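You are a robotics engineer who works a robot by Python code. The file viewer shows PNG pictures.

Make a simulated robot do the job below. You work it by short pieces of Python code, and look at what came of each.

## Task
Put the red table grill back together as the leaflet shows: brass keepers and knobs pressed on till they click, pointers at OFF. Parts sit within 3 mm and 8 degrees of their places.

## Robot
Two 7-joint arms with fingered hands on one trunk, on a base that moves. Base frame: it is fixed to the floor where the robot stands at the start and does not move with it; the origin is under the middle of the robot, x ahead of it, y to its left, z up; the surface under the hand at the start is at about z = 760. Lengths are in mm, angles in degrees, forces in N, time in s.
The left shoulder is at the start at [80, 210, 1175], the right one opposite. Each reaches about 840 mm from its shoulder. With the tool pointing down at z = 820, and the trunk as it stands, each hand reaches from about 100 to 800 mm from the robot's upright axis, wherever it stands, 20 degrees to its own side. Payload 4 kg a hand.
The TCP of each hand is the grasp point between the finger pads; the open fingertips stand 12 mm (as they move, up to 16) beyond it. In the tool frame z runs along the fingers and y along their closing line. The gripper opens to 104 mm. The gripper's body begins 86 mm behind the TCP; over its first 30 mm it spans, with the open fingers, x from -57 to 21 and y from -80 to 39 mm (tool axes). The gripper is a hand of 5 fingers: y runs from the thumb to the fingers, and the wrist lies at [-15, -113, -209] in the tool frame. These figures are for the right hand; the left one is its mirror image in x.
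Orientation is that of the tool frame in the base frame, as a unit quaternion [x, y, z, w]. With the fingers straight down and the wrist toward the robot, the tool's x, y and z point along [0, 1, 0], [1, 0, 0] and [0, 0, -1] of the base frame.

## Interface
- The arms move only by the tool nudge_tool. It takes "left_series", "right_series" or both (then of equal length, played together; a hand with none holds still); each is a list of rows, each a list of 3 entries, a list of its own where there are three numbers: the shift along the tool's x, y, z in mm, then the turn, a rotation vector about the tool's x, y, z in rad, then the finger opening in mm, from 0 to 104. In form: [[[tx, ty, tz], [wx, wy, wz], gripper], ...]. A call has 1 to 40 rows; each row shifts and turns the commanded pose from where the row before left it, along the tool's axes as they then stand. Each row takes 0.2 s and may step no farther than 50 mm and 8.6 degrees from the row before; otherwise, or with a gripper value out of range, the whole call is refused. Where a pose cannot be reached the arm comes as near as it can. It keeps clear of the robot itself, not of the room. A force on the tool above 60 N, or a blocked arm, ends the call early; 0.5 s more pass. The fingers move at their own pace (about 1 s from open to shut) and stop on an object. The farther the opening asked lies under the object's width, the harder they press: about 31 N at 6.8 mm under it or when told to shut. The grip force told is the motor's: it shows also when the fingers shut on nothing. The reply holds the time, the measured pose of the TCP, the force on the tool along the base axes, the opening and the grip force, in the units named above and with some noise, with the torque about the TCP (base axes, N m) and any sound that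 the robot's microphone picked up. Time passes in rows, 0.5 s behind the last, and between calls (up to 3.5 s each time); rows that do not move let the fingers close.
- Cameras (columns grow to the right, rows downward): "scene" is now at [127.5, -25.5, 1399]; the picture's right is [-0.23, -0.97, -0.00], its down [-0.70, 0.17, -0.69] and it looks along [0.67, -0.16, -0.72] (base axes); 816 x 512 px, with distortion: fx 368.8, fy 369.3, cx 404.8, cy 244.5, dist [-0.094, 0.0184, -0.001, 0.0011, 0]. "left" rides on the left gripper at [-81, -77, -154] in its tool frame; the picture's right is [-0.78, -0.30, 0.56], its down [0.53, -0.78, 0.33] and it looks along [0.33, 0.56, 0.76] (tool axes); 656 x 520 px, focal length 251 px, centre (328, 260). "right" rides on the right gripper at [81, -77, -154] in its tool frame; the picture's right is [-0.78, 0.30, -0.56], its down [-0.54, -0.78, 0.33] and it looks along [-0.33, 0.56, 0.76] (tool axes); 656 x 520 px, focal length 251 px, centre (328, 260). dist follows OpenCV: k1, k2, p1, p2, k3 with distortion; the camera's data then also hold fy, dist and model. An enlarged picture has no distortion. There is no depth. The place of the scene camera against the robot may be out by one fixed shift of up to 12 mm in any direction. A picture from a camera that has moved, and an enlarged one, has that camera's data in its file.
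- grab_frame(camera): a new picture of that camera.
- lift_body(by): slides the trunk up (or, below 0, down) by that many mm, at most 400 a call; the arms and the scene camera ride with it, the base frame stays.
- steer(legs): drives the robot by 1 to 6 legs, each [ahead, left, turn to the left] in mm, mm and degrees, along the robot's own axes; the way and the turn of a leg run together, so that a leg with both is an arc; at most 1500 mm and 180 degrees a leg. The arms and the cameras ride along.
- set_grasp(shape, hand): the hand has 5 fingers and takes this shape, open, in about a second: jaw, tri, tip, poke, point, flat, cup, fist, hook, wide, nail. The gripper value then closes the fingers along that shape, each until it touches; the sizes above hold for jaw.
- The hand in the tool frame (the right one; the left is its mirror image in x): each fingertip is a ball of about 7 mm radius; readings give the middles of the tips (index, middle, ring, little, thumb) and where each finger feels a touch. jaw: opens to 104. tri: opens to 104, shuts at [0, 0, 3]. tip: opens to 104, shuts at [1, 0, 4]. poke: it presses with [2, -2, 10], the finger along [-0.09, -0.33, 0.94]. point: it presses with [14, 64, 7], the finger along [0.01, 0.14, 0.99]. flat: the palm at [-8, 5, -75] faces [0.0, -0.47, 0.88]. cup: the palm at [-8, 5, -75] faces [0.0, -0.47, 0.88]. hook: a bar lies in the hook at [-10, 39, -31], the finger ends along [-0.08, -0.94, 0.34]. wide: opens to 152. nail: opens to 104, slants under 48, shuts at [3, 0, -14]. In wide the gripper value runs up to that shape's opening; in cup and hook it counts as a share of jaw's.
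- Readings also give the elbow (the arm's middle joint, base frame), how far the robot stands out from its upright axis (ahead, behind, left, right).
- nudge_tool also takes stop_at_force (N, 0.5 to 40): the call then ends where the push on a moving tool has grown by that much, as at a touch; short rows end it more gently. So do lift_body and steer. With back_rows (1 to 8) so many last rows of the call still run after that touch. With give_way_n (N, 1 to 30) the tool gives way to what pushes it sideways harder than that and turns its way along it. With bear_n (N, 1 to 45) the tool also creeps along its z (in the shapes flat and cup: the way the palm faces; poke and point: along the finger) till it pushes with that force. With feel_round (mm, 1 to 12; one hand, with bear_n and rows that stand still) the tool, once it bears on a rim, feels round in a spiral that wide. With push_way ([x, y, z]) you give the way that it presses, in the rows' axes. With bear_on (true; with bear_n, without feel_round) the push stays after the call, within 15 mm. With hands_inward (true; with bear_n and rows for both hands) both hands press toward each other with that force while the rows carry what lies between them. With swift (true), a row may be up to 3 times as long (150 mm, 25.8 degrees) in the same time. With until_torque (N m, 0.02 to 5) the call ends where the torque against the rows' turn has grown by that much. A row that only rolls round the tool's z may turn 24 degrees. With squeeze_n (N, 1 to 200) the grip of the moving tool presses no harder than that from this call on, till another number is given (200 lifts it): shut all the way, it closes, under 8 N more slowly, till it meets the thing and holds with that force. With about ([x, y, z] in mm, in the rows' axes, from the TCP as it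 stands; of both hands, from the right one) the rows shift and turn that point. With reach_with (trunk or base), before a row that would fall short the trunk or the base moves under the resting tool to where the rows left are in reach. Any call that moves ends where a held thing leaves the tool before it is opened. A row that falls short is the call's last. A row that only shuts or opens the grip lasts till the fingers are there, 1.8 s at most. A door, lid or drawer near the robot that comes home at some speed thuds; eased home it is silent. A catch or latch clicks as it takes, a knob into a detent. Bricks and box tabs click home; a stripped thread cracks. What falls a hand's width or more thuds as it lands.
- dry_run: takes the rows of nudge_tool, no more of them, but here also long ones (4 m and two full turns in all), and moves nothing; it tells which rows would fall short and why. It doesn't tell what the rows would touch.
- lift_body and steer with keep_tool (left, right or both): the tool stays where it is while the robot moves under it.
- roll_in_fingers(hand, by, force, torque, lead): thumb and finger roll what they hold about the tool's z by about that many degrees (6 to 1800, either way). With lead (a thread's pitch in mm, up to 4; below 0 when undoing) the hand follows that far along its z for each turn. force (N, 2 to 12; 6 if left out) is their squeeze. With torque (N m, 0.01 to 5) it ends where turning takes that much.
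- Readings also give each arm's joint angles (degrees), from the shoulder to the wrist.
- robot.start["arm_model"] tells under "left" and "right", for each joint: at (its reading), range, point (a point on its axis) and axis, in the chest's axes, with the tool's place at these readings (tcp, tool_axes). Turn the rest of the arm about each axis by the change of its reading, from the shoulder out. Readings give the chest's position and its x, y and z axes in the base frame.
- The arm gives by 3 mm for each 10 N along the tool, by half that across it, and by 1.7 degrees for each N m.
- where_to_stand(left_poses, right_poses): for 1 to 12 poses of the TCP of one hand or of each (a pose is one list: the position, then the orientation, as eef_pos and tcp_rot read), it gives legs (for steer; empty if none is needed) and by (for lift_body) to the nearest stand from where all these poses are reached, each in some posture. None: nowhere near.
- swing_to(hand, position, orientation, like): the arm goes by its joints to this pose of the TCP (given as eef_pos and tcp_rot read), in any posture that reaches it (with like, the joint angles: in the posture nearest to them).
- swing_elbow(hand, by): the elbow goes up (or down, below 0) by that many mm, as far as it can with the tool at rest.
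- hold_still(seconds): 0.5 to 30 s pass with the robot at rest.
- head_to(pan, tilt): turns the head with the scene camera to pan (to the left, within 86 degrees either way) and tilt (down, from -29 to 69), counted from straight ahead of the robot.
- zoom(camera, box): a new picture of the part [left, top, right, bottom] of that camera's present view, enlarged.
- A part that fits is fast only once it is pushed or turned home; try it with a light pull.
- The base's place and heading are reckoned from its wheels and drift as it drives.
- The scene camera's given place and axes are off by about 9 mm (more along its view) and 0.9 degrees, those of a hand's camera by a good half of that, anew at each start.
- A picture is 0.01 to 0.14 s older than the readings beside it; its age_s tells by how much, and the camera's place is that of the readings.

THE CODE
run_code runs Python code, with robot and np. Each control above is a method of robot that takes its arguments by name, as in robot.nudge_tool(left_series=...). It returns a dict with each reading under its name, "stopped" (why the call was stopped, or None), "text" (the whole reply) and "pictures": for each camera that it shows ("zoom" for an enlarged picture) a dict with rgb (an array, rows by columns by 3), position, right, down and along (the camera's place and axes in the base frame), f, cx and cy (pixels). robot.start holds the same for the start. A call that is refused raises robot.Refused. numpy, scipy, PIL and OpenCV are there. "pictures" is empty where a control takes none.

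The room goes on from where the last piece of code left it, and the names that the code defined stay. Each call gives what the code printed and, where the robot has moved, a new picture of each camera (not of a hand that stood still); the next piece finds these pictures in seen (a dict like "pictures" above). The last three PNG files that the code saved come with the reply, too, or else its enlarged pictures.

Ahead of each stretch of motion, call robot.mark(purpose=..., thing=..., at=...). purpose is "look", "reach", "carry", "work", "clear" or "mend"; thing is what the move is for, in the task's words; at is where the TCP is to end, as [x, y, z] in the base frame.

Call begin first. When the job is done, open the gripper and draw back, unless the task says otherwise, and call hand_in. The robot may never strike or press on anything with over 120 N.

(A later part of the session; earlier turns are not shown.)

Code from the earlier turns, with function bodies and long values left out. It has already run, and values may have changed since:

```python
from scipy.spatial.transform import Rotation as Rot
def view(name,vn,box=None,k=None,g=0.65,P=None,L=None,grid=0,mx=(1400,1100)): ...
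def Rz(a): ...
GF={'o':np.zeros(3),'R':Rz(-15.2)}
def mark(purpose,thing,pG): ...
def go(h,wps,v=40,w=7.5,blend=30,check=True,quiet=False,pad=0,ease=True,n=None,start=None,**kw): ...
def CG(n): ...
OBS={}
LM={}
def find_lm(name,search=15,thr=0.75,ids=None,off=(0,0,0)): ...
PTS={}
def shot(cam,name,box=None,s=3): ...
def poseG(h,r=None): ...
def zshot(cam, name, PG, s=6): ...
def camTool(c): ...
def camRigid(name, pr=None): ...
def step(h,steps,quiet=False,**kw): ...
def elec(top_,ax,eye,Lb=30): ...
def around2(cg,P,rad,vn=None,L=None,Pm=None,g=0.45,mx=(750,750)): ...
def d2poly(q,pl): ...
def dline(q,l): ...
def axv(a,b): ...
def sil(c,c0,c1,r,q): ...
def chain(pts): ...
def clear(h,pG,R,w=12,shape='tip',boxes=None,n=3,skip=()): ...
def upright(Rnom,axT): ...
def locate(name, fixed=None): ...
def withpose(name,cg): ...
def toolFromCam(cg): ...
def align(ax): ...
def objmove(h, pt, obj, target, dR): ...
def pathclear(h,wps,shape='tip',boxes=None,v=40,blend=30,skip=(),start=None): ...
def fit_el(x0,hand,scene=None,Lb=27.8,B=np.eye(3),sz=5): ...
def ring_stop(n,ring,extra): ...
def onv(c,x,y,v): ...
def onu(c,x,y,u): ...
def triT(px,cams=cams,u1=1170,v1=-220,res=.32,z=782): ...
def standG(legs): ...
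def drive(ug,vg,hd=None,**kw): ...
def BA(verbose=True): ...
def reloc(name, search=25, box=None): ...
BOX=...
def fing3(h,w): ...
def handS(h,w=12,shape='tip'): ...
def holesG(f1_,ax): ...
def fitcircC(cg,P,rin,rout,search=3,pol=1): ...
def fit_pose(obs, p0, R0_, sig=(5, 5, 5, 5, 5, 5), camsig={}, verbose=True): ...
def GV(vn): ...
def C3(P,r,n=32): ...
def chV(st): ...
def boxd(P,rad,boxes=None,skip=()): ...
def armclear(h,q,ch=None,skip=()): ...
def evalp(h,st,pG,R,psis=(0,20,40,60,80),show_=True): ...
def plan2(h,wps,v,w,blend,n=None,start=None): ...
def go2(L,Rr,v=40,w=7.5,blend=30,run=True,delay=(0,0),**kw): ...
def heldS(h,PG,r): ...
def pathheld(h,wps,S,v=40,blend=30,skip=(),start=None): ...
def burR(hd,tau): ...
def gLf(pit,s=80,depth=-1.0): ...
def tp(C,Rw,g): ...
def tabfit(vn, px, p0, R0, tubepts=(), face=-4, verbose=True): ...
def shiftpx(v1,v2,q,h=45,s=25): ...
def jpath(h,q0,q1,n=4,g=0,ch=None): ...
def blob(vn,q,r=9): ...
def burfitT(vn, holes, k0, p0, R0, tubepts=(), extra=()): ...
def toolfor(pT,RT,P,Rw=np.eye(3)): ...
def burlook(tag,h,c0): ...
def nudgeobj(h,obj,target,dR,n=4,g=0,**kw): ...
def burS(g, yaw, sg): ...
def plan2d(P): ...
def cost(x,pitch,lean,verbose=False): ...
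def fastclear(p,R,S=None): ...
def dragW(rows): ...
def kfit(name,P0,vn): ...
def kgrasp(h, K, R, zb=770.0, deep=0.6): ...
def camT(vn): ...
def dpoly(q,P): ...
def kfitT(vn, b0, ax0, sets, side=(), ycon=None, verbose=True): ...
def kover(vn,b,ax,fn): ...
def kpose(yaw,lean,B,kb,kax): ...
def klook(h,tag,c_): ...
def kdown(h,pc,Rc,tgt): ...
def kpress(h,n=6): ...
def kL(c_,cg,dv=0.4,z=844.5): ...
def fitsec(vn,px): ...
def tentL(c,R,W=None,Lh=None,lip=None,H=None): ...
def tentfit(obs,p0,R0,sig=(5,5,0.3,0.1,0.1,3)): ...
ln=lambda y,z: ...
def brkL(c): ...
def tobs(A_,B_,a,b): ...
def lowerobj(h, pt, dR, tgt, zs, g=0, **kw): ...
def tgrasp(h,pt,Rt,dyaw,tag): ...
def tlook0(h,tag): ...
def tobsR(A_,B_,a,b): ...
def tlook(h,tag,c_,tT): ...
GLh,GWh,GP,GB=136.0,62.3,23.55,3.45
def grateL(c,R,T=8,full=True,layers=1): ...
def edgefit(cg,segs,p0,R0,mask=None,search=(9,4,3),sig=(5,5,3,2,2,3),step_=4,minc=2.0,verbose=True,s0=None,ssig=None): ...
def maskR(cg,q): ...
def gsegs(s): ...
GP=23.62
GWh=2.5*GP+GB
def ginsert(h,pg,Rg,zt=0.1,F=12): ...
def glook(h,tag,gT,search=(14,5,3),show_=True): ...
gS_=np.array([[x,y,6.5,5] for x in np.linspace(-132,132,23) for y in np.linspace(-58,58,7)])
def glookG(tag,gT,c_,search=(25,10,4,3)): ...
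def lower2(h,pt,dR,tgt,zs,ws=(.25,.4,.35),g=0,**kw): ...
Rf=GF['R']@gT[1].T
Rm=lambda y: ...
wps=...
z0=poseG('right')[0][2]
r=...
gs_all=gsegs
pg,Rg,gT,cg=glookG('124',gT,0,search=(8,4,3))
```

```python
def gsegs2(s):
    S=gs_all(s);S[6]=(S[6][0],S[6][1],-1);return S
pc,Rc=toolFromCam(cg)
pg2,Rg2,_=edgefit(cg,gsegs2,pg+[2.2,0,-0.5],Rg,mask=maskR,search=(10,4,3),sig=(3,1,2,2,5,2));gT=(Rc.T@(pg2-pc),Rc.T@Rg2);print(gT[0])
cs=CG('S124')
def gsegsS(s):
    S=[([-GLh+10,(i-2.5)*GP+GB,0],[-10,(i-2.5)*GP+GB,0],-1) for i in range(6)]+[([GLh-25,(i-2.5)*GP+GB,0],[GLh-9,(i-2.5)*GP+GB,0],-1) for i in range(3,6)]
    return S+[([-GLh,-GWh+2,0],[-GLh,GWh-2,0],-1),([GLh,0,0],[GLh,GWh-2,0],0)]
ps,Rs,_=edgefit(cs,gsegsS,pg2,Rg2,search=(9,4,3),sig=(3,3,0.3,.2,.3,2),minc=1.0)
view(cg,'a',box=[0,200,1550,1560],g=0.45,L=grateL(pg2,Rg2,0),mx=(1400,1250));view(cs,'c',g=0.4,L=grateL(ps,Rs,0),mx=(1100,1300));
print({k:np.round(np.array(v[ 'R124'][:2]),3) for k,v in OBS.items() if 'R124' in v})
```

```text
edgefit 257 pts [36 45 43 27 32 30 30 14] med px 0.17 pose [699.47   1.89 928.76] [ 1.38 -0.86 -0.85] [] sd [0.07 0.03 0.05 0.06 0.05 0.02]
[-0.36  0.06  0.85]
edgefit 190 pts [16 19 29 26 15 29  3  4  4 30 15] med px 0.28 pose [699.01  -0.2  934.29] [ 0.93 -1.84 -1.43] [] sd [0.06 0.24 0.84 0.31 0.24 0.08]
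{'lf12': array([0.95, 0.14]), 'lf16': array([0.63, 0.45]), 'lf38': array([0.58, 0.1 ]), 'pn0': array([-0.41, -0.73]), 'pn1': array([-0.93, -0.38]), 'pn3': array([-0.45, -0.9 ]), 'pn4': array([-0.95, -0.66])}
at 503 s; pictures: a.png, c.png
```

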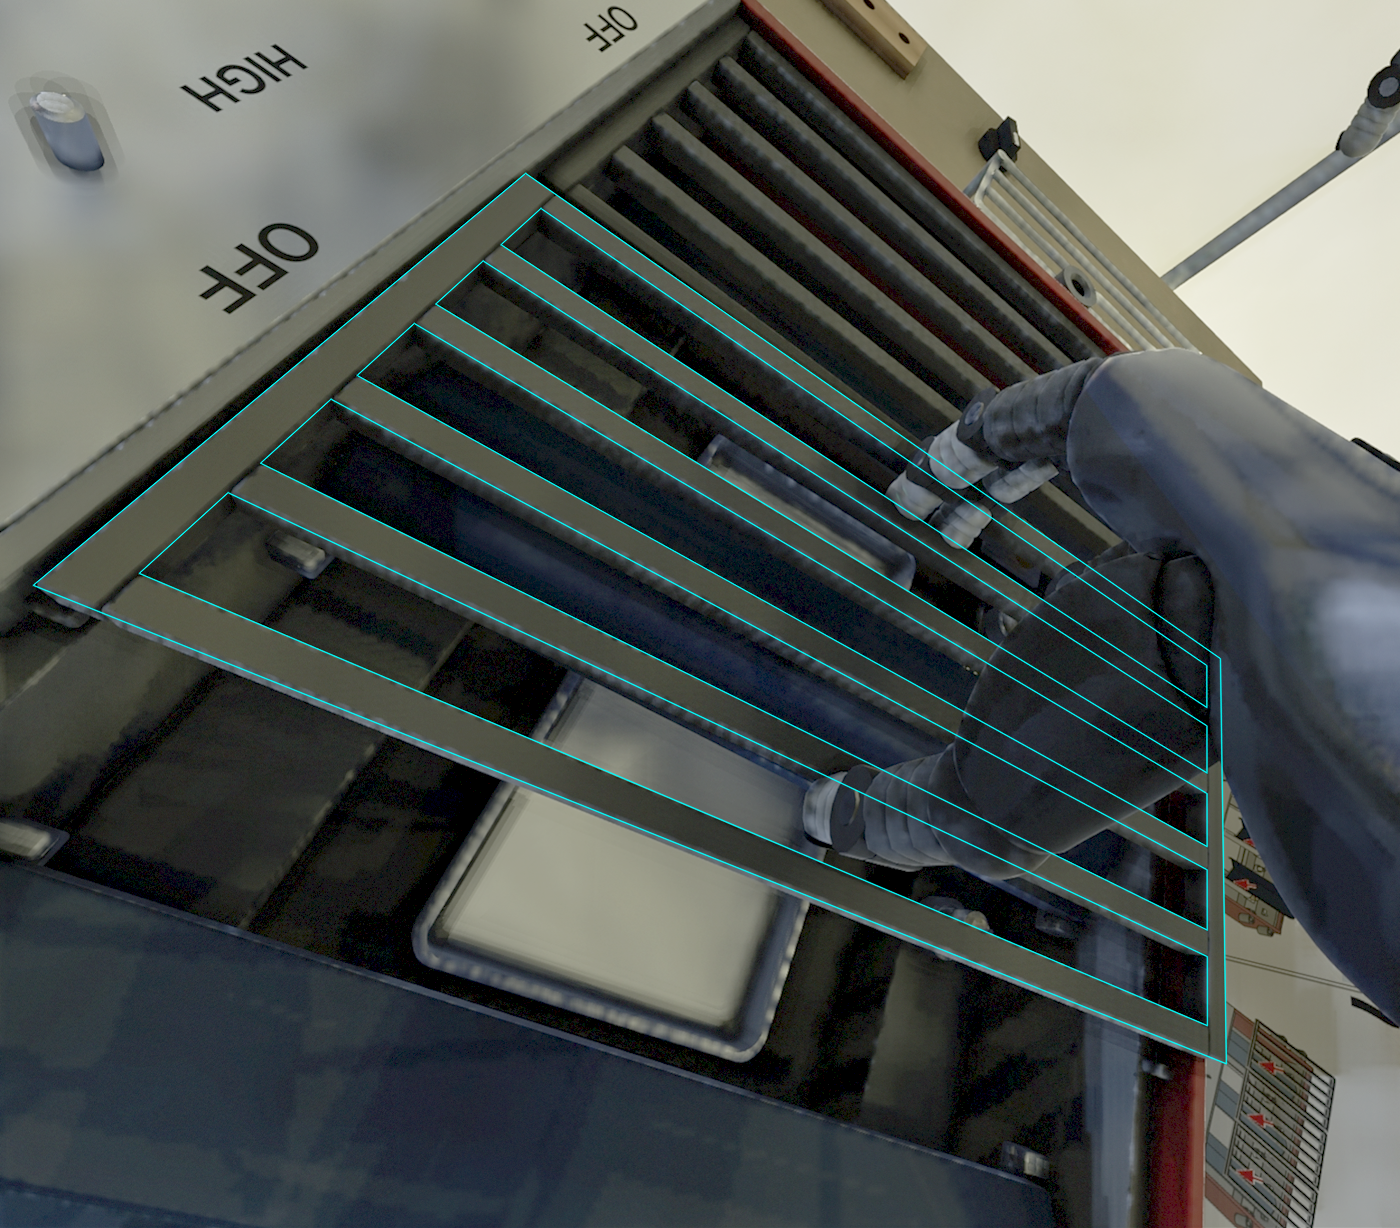

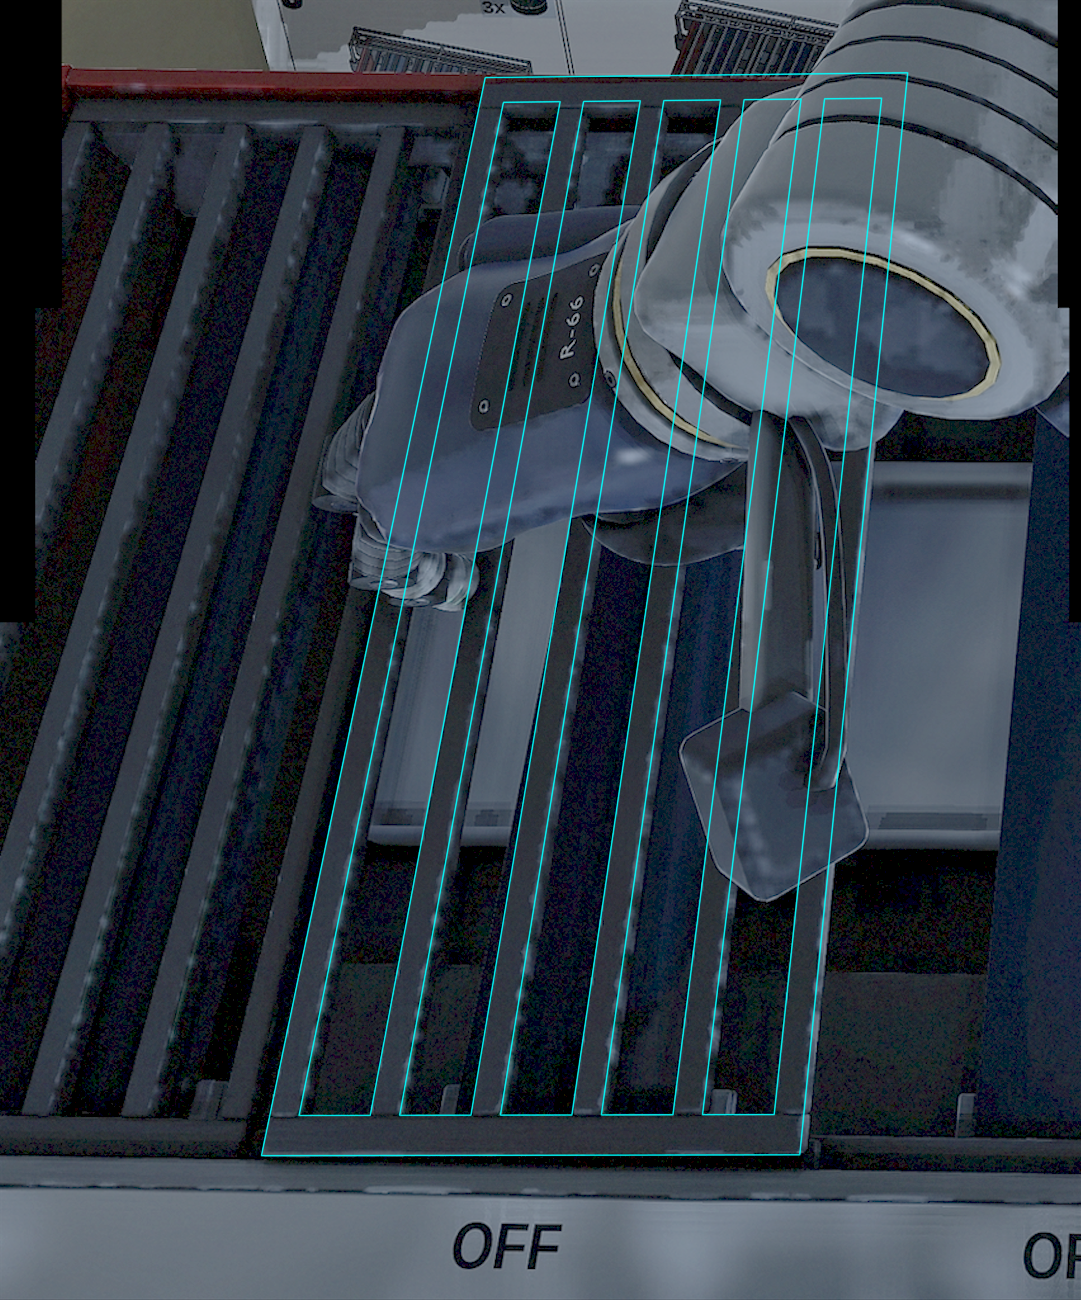

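```python
def grillsegs(s):
    return [([561.4,-190,925.3],[561.4,190,925.3],0),([555.4,-190,925.5],[555.4,190,925.5],0),([560,202.5,926],[835,202.5,926],0),([481,202.5,925.5],[553,202.5,925.5],0),([841,-190,925.3],[841,190,925.3],0)]
for k in ('lf12','lf16','lf38'):
    o=OBS[k]['R124'];c0=camRigid('R124');X=(PTS[k]-c0['position'])@np.array([c0['right'],c0['down'],c0['along']]).T;print(k,(X[:2]/X[2]-o[:2])*X[2],X[2])
for k in ('pn0','pn1','pn3','pn4'):
    o=OBS[k]['R124'];X=(PTS[k]-c0['position'])@np.array([c0['right'],c0['down'],c0['along']]).T;print(k,(X[:2]/X[2]-o[:2])*X[2],X[2])
def gsegsS(s):
    S=[([-GLh+10,(i-2.5)*GP+GB,0],[-10,(i-2.5)*GP+GB,0],-1) for i in range(6)]+[([GLh-28,(i-2.5)*GP+GB,0],[GLh-9,(i-2.5)*GP+GB,0],-1) for i in range(3,6)]
    return S+[([-GLh,-GWh+2,0],[-GLh,GWh-2,0],-1)]
ps,Rs,_=edgefit(cs,gsegsS,pg2,Rg2,search=(9,4,3),sig=(3,3,0.01,.01,.01,2),minc=1.0)
Lg=[np.array([a,b],float) for a,b,_ in grillsegs(0)]+[np.array([[u,v+dv,z] for u,dv,z in[(561.4,-1.5,917),(567,-1.5,917),(567,1.5,917),(561.4,1.5,917)]]) for v in(-65,65)]+[np.array([[u,v+dv,z] for u,dv,z in[(835.2,-1.5,917),(829.5,-1.5,917),(829.5,1.5,917),(835.2,1.5,917)]]) for v in(-65,65)]
view(cg,'a',box=[0,100,1550,1560],g=0.45,L=Lg,mx=(1400,1300));view(cs,'c',g=0.4,L=grateL(ps,Rs,0)+Lg,mx=(1100,1300));
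```

```text
lf12 [-18.1  -0.2] 334.96224088340404
lf16 [-5.83 -1.2 ] 309.08923787920486
lf38 [-6.3   7.36] 382.09662212895483
pn0 [-1.8  -1.54] 203.2423357501948
pn1 [-2.81 -0.7 ] 128.83974819813636
pn3 [-1.81 -1.93] 213.5691951112305
pn4 [-2.91 -1.41] 139.2548718025795
edgefit 176 pts [15 20 29 26 15 29  4  4  4 30] med px 0.32 pose [699.06   1.61 928.76] [ 1.29 -0.86 -0.85] [] sd [0.05 0.05 0.01 0.01 0.01 0.03]
at 503 s; pictures: a.png, c.png
```

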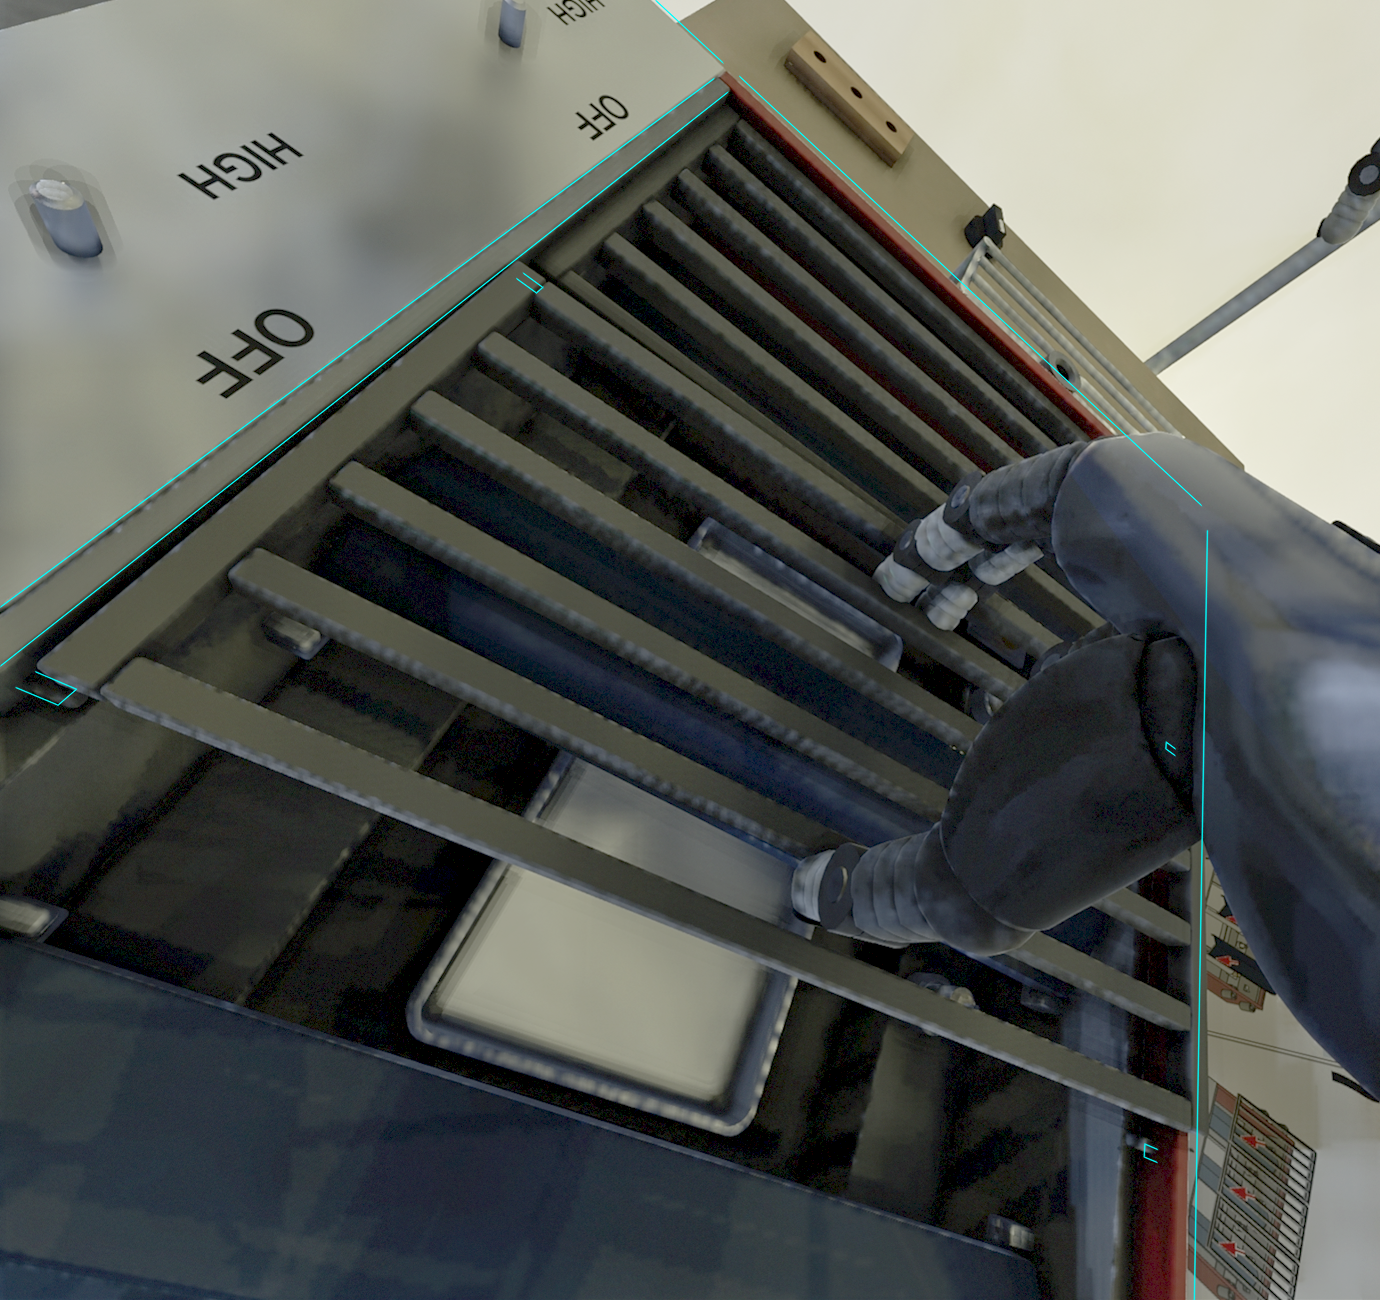

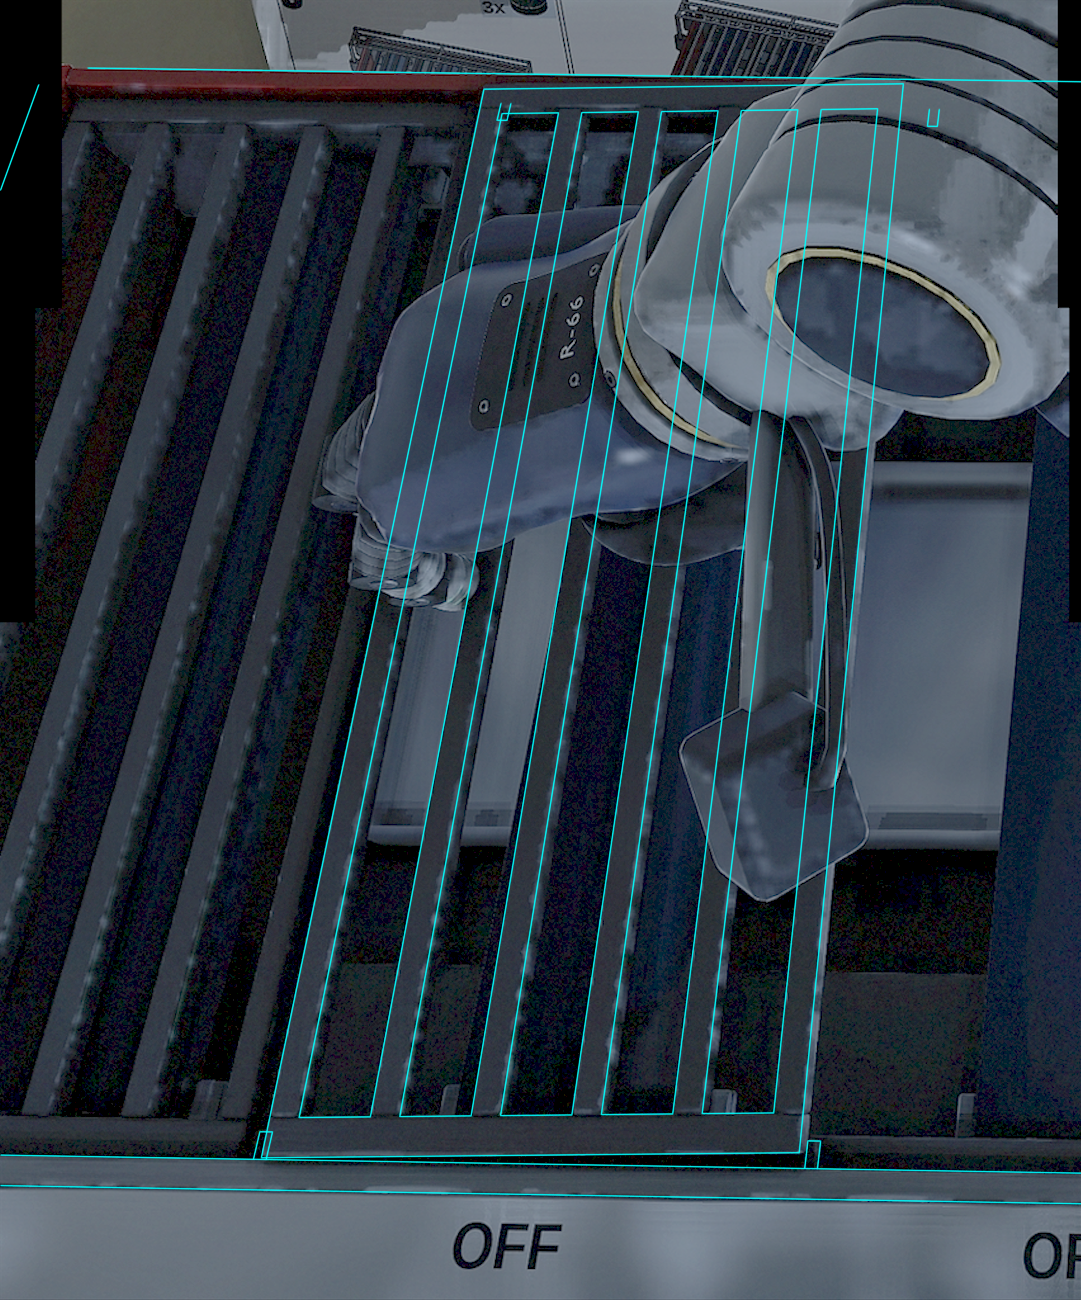

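```python
def grillsegs(s):
    return [([561.4,-190,925.3],[561.4,190,925.3],-1),([560,202.5,926],[835,202.5,926],0),([481,202.5,925.5],[553,202.5,925.5],1 if 0 else 0),([841,-190,925.3],[841,190,925.3],-1)]
def locG(n,mask=maskR,segs=None):
    for k in list(OBS):
        if k.startswith('lf') and n in OBS[k]: OBS[k].pop(n)
    cg=withpose(n,locate(n));c0=cg['position'].copy()
    sg=lambda s:[(np.array(a)-c0,np.array(b)-c0,pol) for a,b,pol in (segs or grillsegs)(s)]
    p,R,_=edgefit(cg,sg,c0,np.eye(3),mask=mask,search=(8,3),sig=(.25,.25,.25,.1,.1,.1),step_=12)
    d=dict(cg);d.update(position=c0+R.T@(c0-p),right=R.T@cg['right'],down=R.T@cg['down'],along=R.T@cg['along']);return d
def grillsegs(s):
    return [([561.4,-190,925.3],[561.4,190,925.3],+1),([560,202.5,926],[835,202.5,926],0),([481,202.5,925.5],[553,202.5,925.5],0),([841,-190,925.3],[841,190,925.3],-1)]
cg=locG('R124');pc,Rc=toolFromCam(cg);pg,Rg=pc+Rc@gT[0],Rc@gT[1];print(pg,Rot.from_matrix(Rg).as_euler('ZYX',degrees=True))
ps,Rs,_=edgefit(cs,gsegsS,pg,Rg,search=(9,4,3),sig=(3,3,0.01,.01,.01,2),minc=1.0)
view(cg,'a',box=[0,100,1550,1560],g=0.45,L=Lg,mx=(1400,1300));view(cs,'c',g=0.4,L=grateL(pg,Rg,0),mx=(1100,1300));
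```

```text
locate R124 4 pts, shift [-1.   -1.38  0.75  0.06 -0.11  0.06] med res 0.25 max 1.4
edgefit 50 pts [21 16  5  8] med px 0.73 pose [ 622.84  -78.11 1074.14] [-0.16 -0.   -0.12] [] sd [0.26 0.25 0.17 0.04 0.05 0.04]
[699.65   1.69 930.36] [ 1.28 -1.56 -0.39]
edgefit 176 pts [16 20 29 26 15 29  3  4  4 30] med px 0.21 pose [699.01   1.   930.36] [ 1.03 -1.56 -0.39] [] sd [0.05 0.04 0.01 0.01 0.01 0.02]
at 503 s; pictures: a.png, c.png
```

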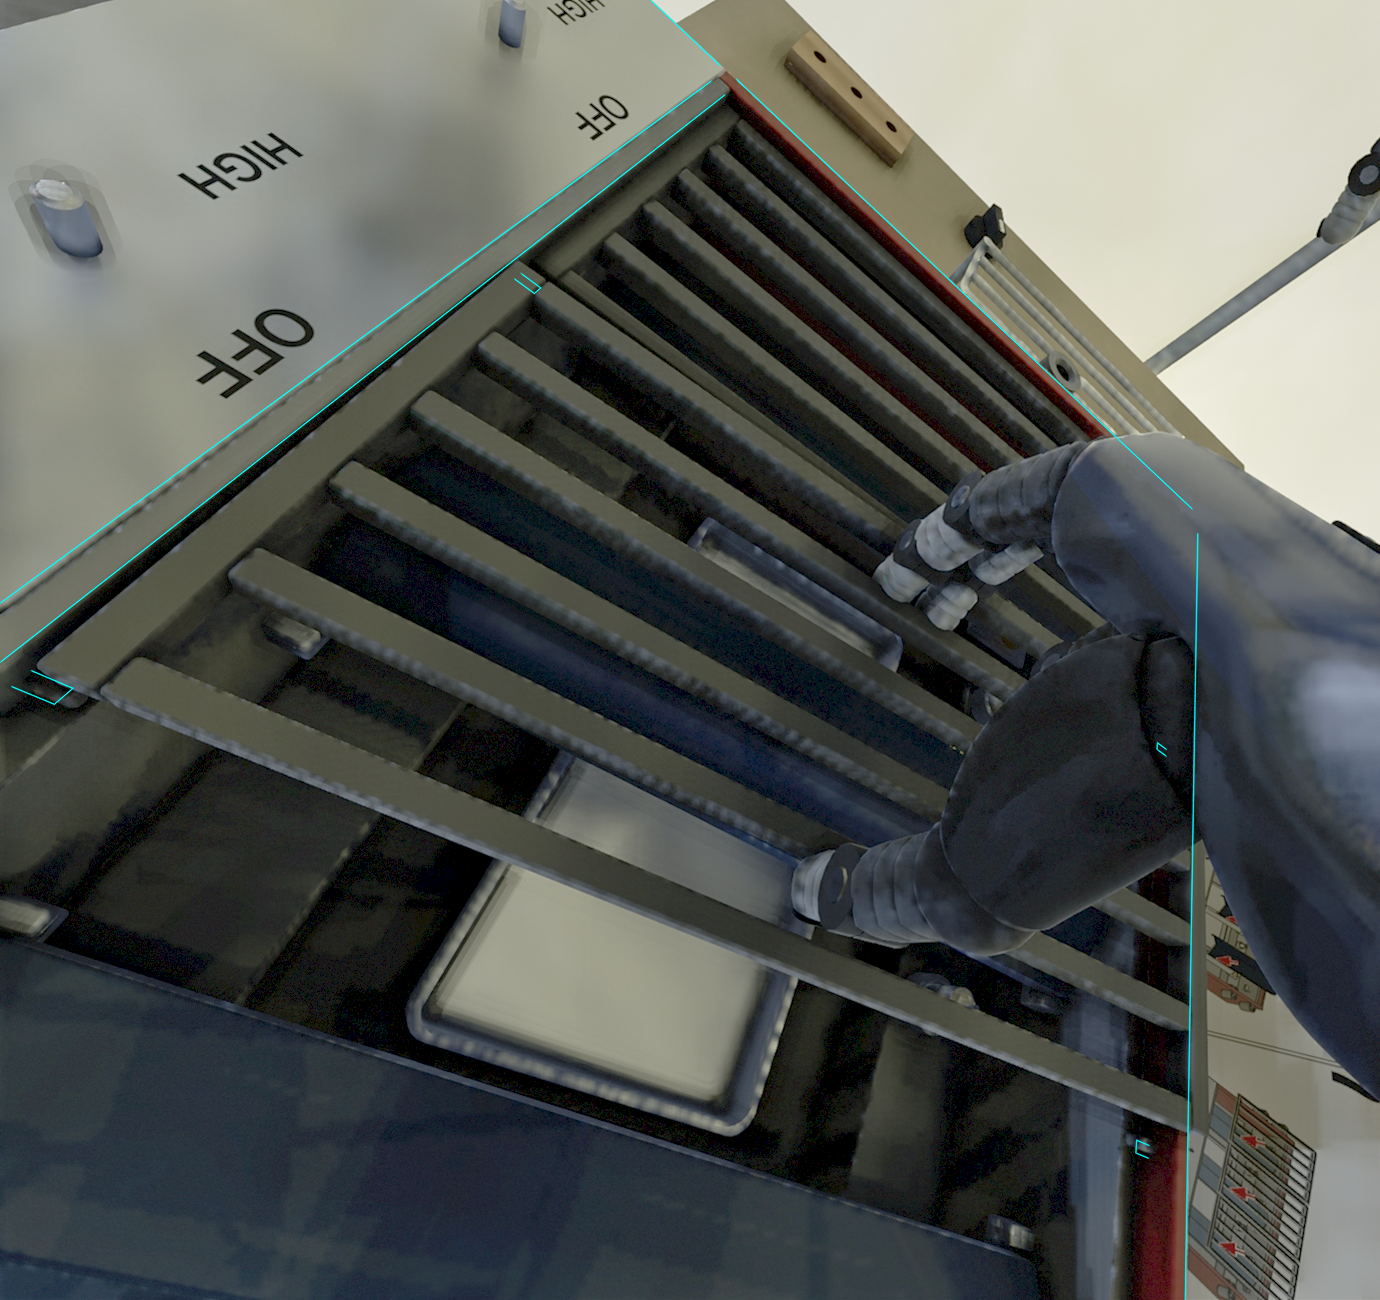

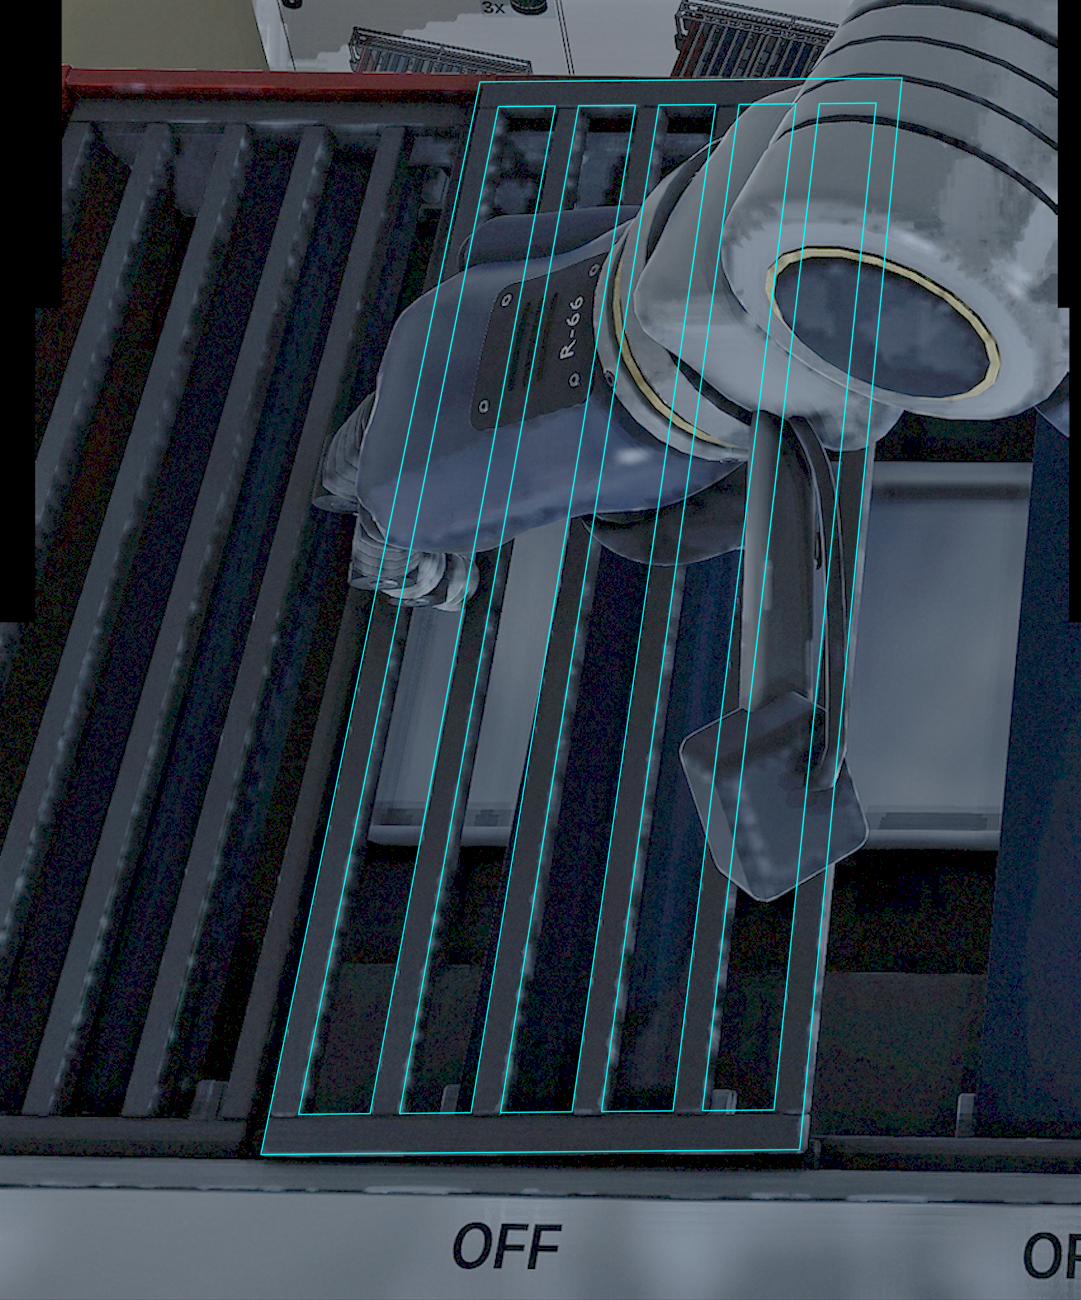

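```python
r=step('right',[((-0.3,-0.35,0.4),Rz(-0.3),0),((-0.4,-0.45,0),Rz(-0.4),0),((-0.3,-0.35,0),Rz(-0.35),0),((0,0,0),None,0)])
def glookG(tag,gT,c_,search=(10,4,3),segs=None):
    n='R'+tag;shot('right',n,None,3);find_lm(n,search=12,ids=[k for k in LM if not k.startswith('lf')]);cg=locG(n);pc,Rc=toolFromCam(cg)
    pg,Rg,s=edgefit(cg,segs or gsegs2,pc+Rc@gT[0],Rc@gT[1],mask=maskR,search=search,sig=(2,0.7,2,2,5,2));gT=(Rc.T@(pg-pc),Rc.T@Rg);print('in tool',gT[0].round(2),(Rot.from_matrix(gT[1]@np.diag([-1,1,-1.]).T).as_rotvec(degrees=True)).round(2))
    view(cg,'a',box=[0,200,1550,1560],g=0.45,L=grateL(pg,Rg,0)[:1]+Lg,mx=(1400,1250))
    zshot('scene','S'+tag,np.array([[u,c_+v,z] for u in(545,850) for v in(-80,80) for z in(915,950)]),5);cs=CG('S'+tag)
    ps,Rs,_=edgefit(cs,gsegsS,pg,Rg,search=(7,4,3),sig=(3,3,0.01,.01,.01,2),minc=1.0);view(cs,'c',g=0.4,L=grateL(pg,Rg,0,False),mx=(1100,1300))
    return pg,Rg,gT,cg,ps,Rs
pg,Rg,gT,cg,ps,Rs=glookG('125',gT,0)
```

```text
right t 504.3 stop: None | tcp [700.21  -0.34 931.3 ] F [0.1, -0.2, -7.4] T [-0.01, 0.01, 0.03] w 68.6 gf 28.4 elbow [ 621.86 -376.06 1020.  ] q [-20.7, 21.4, -45.1, 95.4, 29.0, -74.6, -19.9]
   extra {'right_touch': [[9.2, 39.3, 4.2], [-7.2, 38.6, 3.8], None, None, [1.2, -39.7, 3.2]], "right joints allow a turn about the tool's z of": [110.0, -170.0]}
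locate R125 4 pts, shift [-1.72 -0.53 -0.04  0.1  -0.15 -0.08] med res 0.18 max 1.7
edgefit 40 pts [10 16  5  9] med px 0.33 pose [ 622.19  -79.05 1073.94] [-0.    0.05 -0.1 ] [] sd [0.22 0.27 0.26 0.05 0.06 0.06]
edgefit 265 pts [39 45 43 29 32 29 29 19] med px 0.25 pose [698.01  -0.51 930.7 ] [-0.55  0.24 -0.17] [] sd [0.08 0.03 0.06 0.07 0.05 0.02]
in tool [ 0.08 -0.11  0.8 ] [ 0.91 -0.01  0.46]
edgefit 179 pts [13 22 29 29 15 29  4  4  4 30] med px 0.22 pose [697.67  -0.92 930.7 ] [-0.62  0.24 -0.17] [] sd [0.04 0.04 0.01 0.01 0.01 0.02]
at 504 s; pictures: scene, a.png, c.png
```

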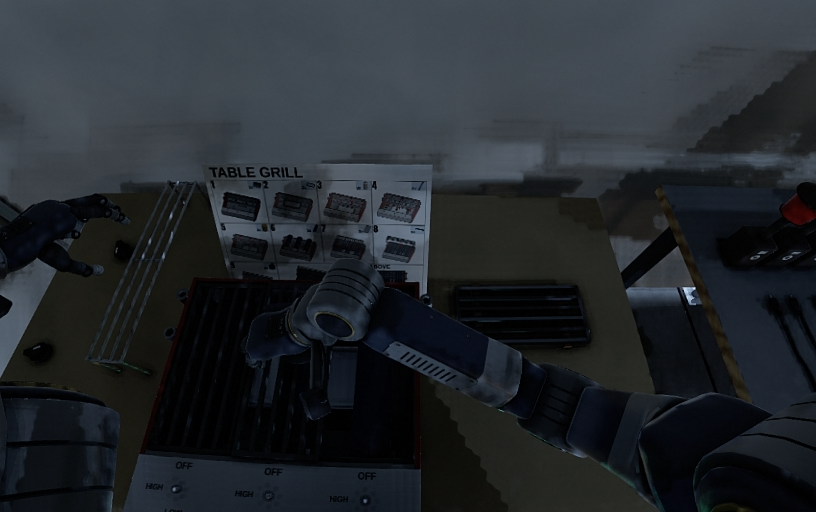

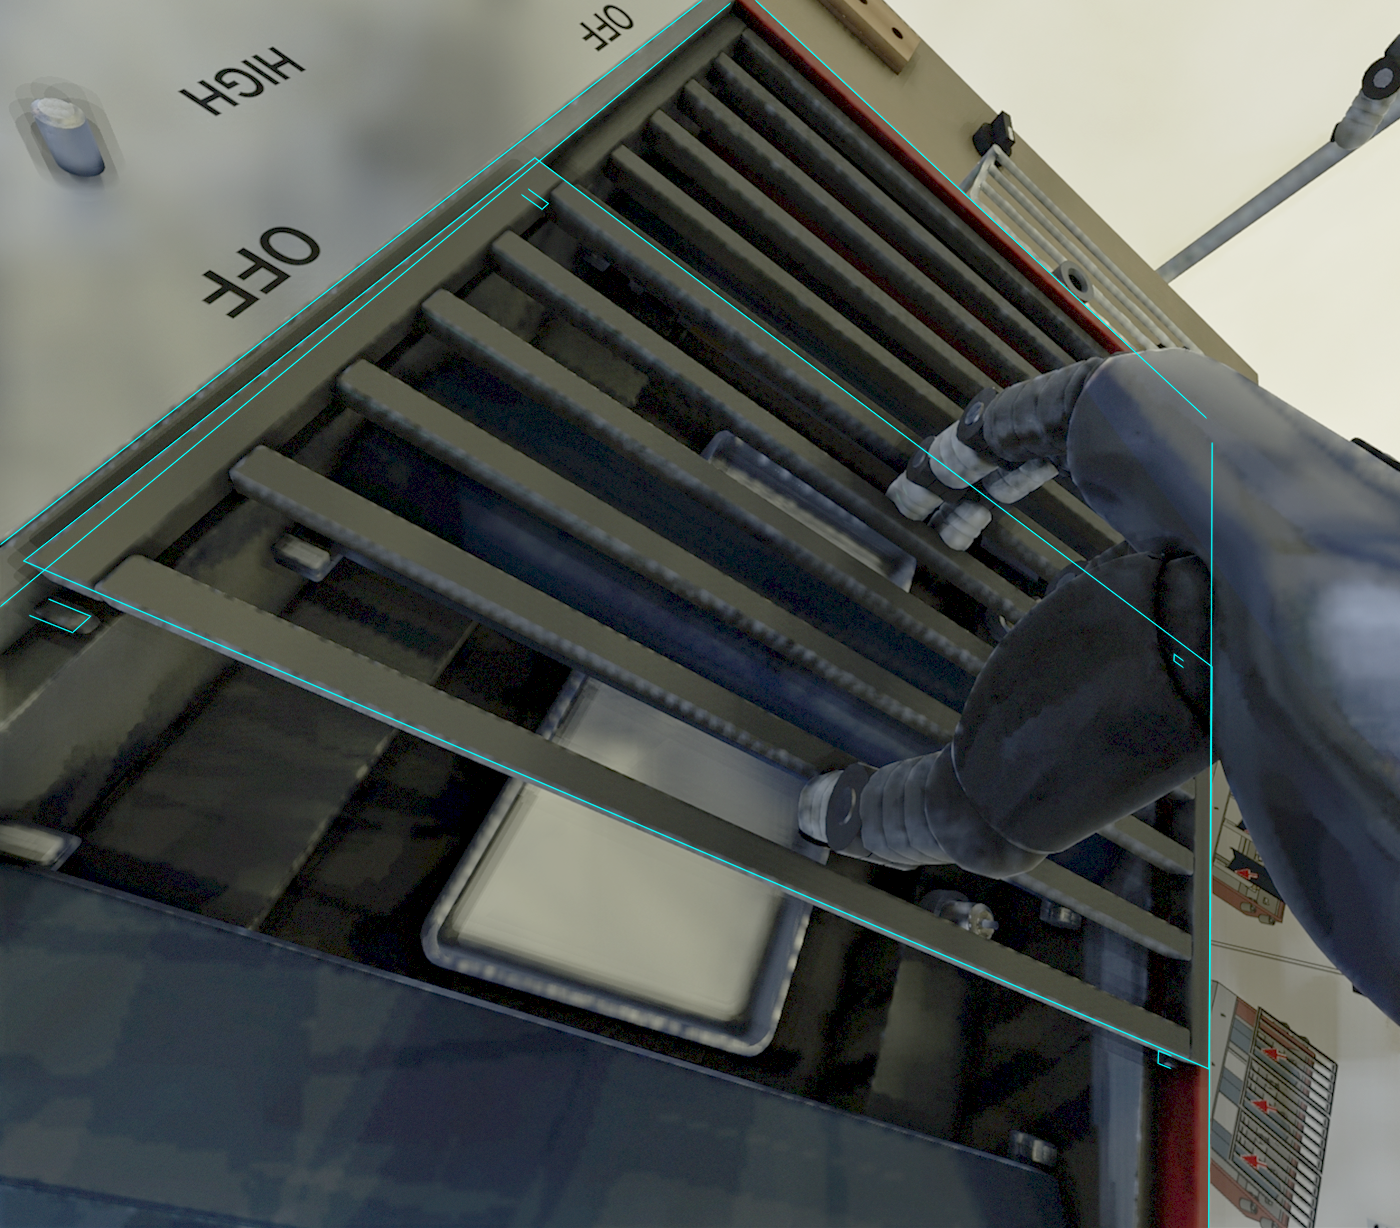

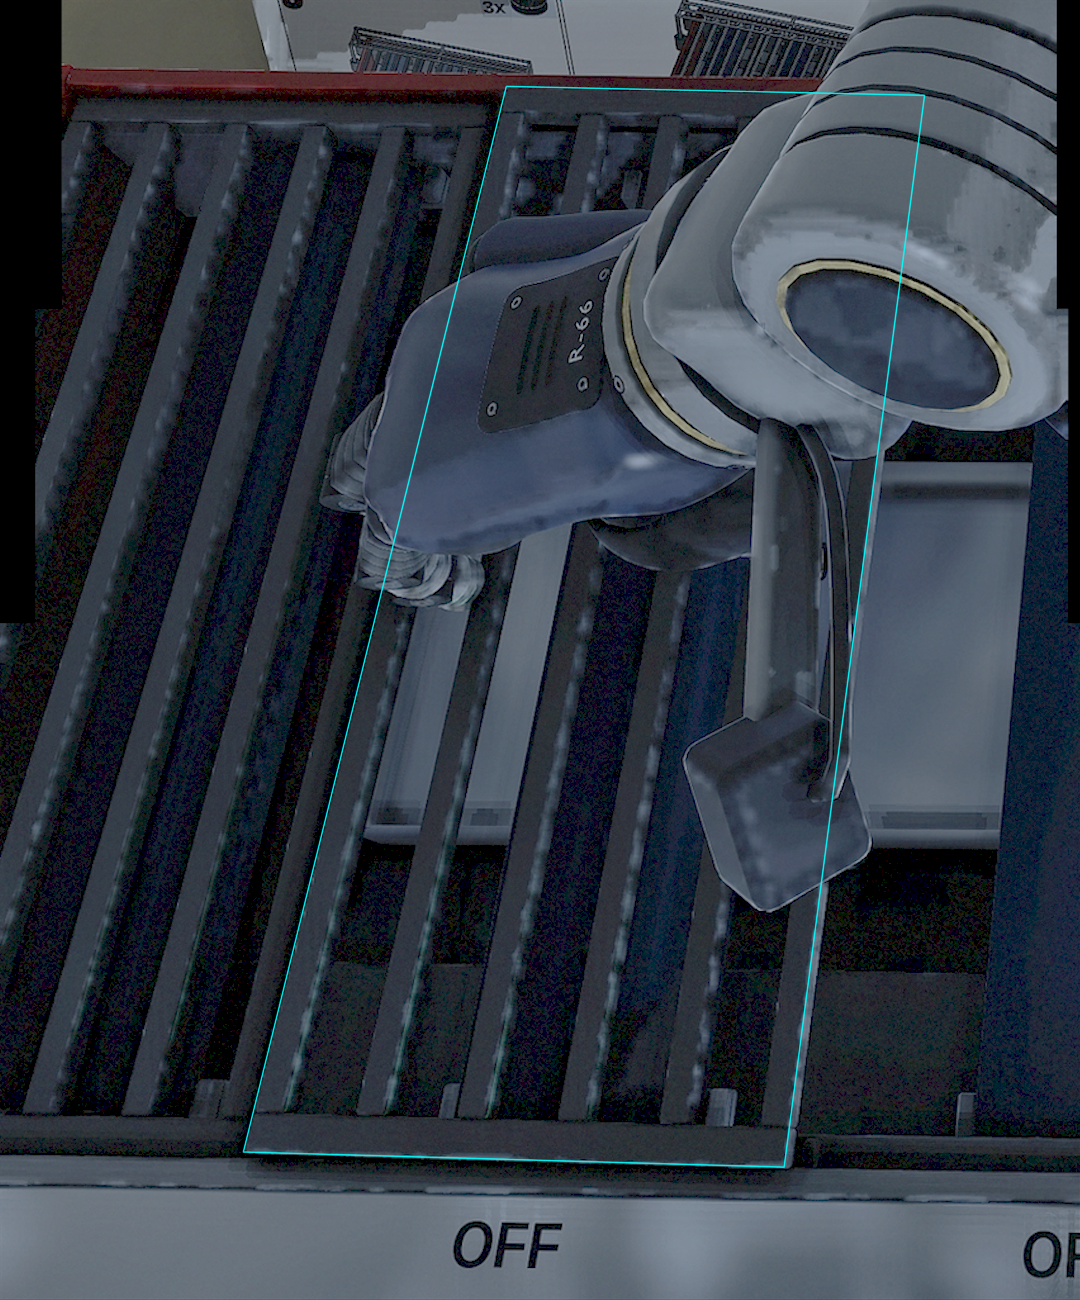

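```python
z0=poseG('right')[0][2]
r=step('right',[((0.1,0.2,0),Rz(0.12),0),((0.1,0.3,-0.5),Rz(0.2),0),((0.1,0.2,-1),Rz(0.15),0)]+[((0,0,-2),None,0)]*7,stop_at_force=6.5)
print('top',pg[2]+poseG('right')[0][2]-z0,r.get('heard'))
pg,Rg,gT,cg,ps,Rs=glookG('126',gT,0,search=(7,4,3))
```

```text
right t 506.5 stop: stopped in row 8 (right hand): the force on the tool changed by as much as was asked; the commanded pose now lies on the row's line, as far along as the tool got | tcp [701.24   3.51 924.1 ] F [0.2, 0.1, -6.7] T [-0.01, 0.02, 0.04] w 68.6 gf 27.8 elbow [ 617.05 -376.19 1017.7 ] q [-20.8, 21.1, -45.1, 94.4, 29.0, -73.4, -20.5]
   extra {'right_touch': [[8.5, 39.1, 3.9], [-7.9, 39.2, 4.3], None, None, [0.9, -39.2, 3.3]], "right joints allow a turn about the tool's z of": [110.0, -160.0], 'stopped in row 8 (right hand)': "the force on the tool changed by as much as was asked; the commanded pose now lies on the row's line, as far along as the tool got"}
top 923.5008560466365 None
locate R126 4 pts, shift [-2.35 -2.72  0.57  0.22 -0.15 -0.03] med res 0.21 max 2.7
edgefit 49 pts [20 16  5  8] med px 0.69 pose [ 622.32  -77.6  1067.48] [-0.21  0.2  -0.16] [] sd [0.31 0.25 0.21 0.05 0.07 0.05]
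edgefit 264 pts [39 44 43 28 32 29 30 19] med px 0.17 pose [698.99   1.95 924.23] [-0.17  1.31  0.27] [] sd [0.06 0.03 0.05 0.06 0.05 0.02]
in tool [-0.   -0.    0.94] [0.74 1.03 0.33]
edgefit 181 pts [13 24 29 29 15 29  4  4  4 30] med px 0.22 pose [698.04   1.13 924.23] [-0.45  1.31  0.27] [] sd [0.05 0.04 0.01 0.01 0.01 0.02]
at 506 s; pictures: scene, right, a.png, c.png
```

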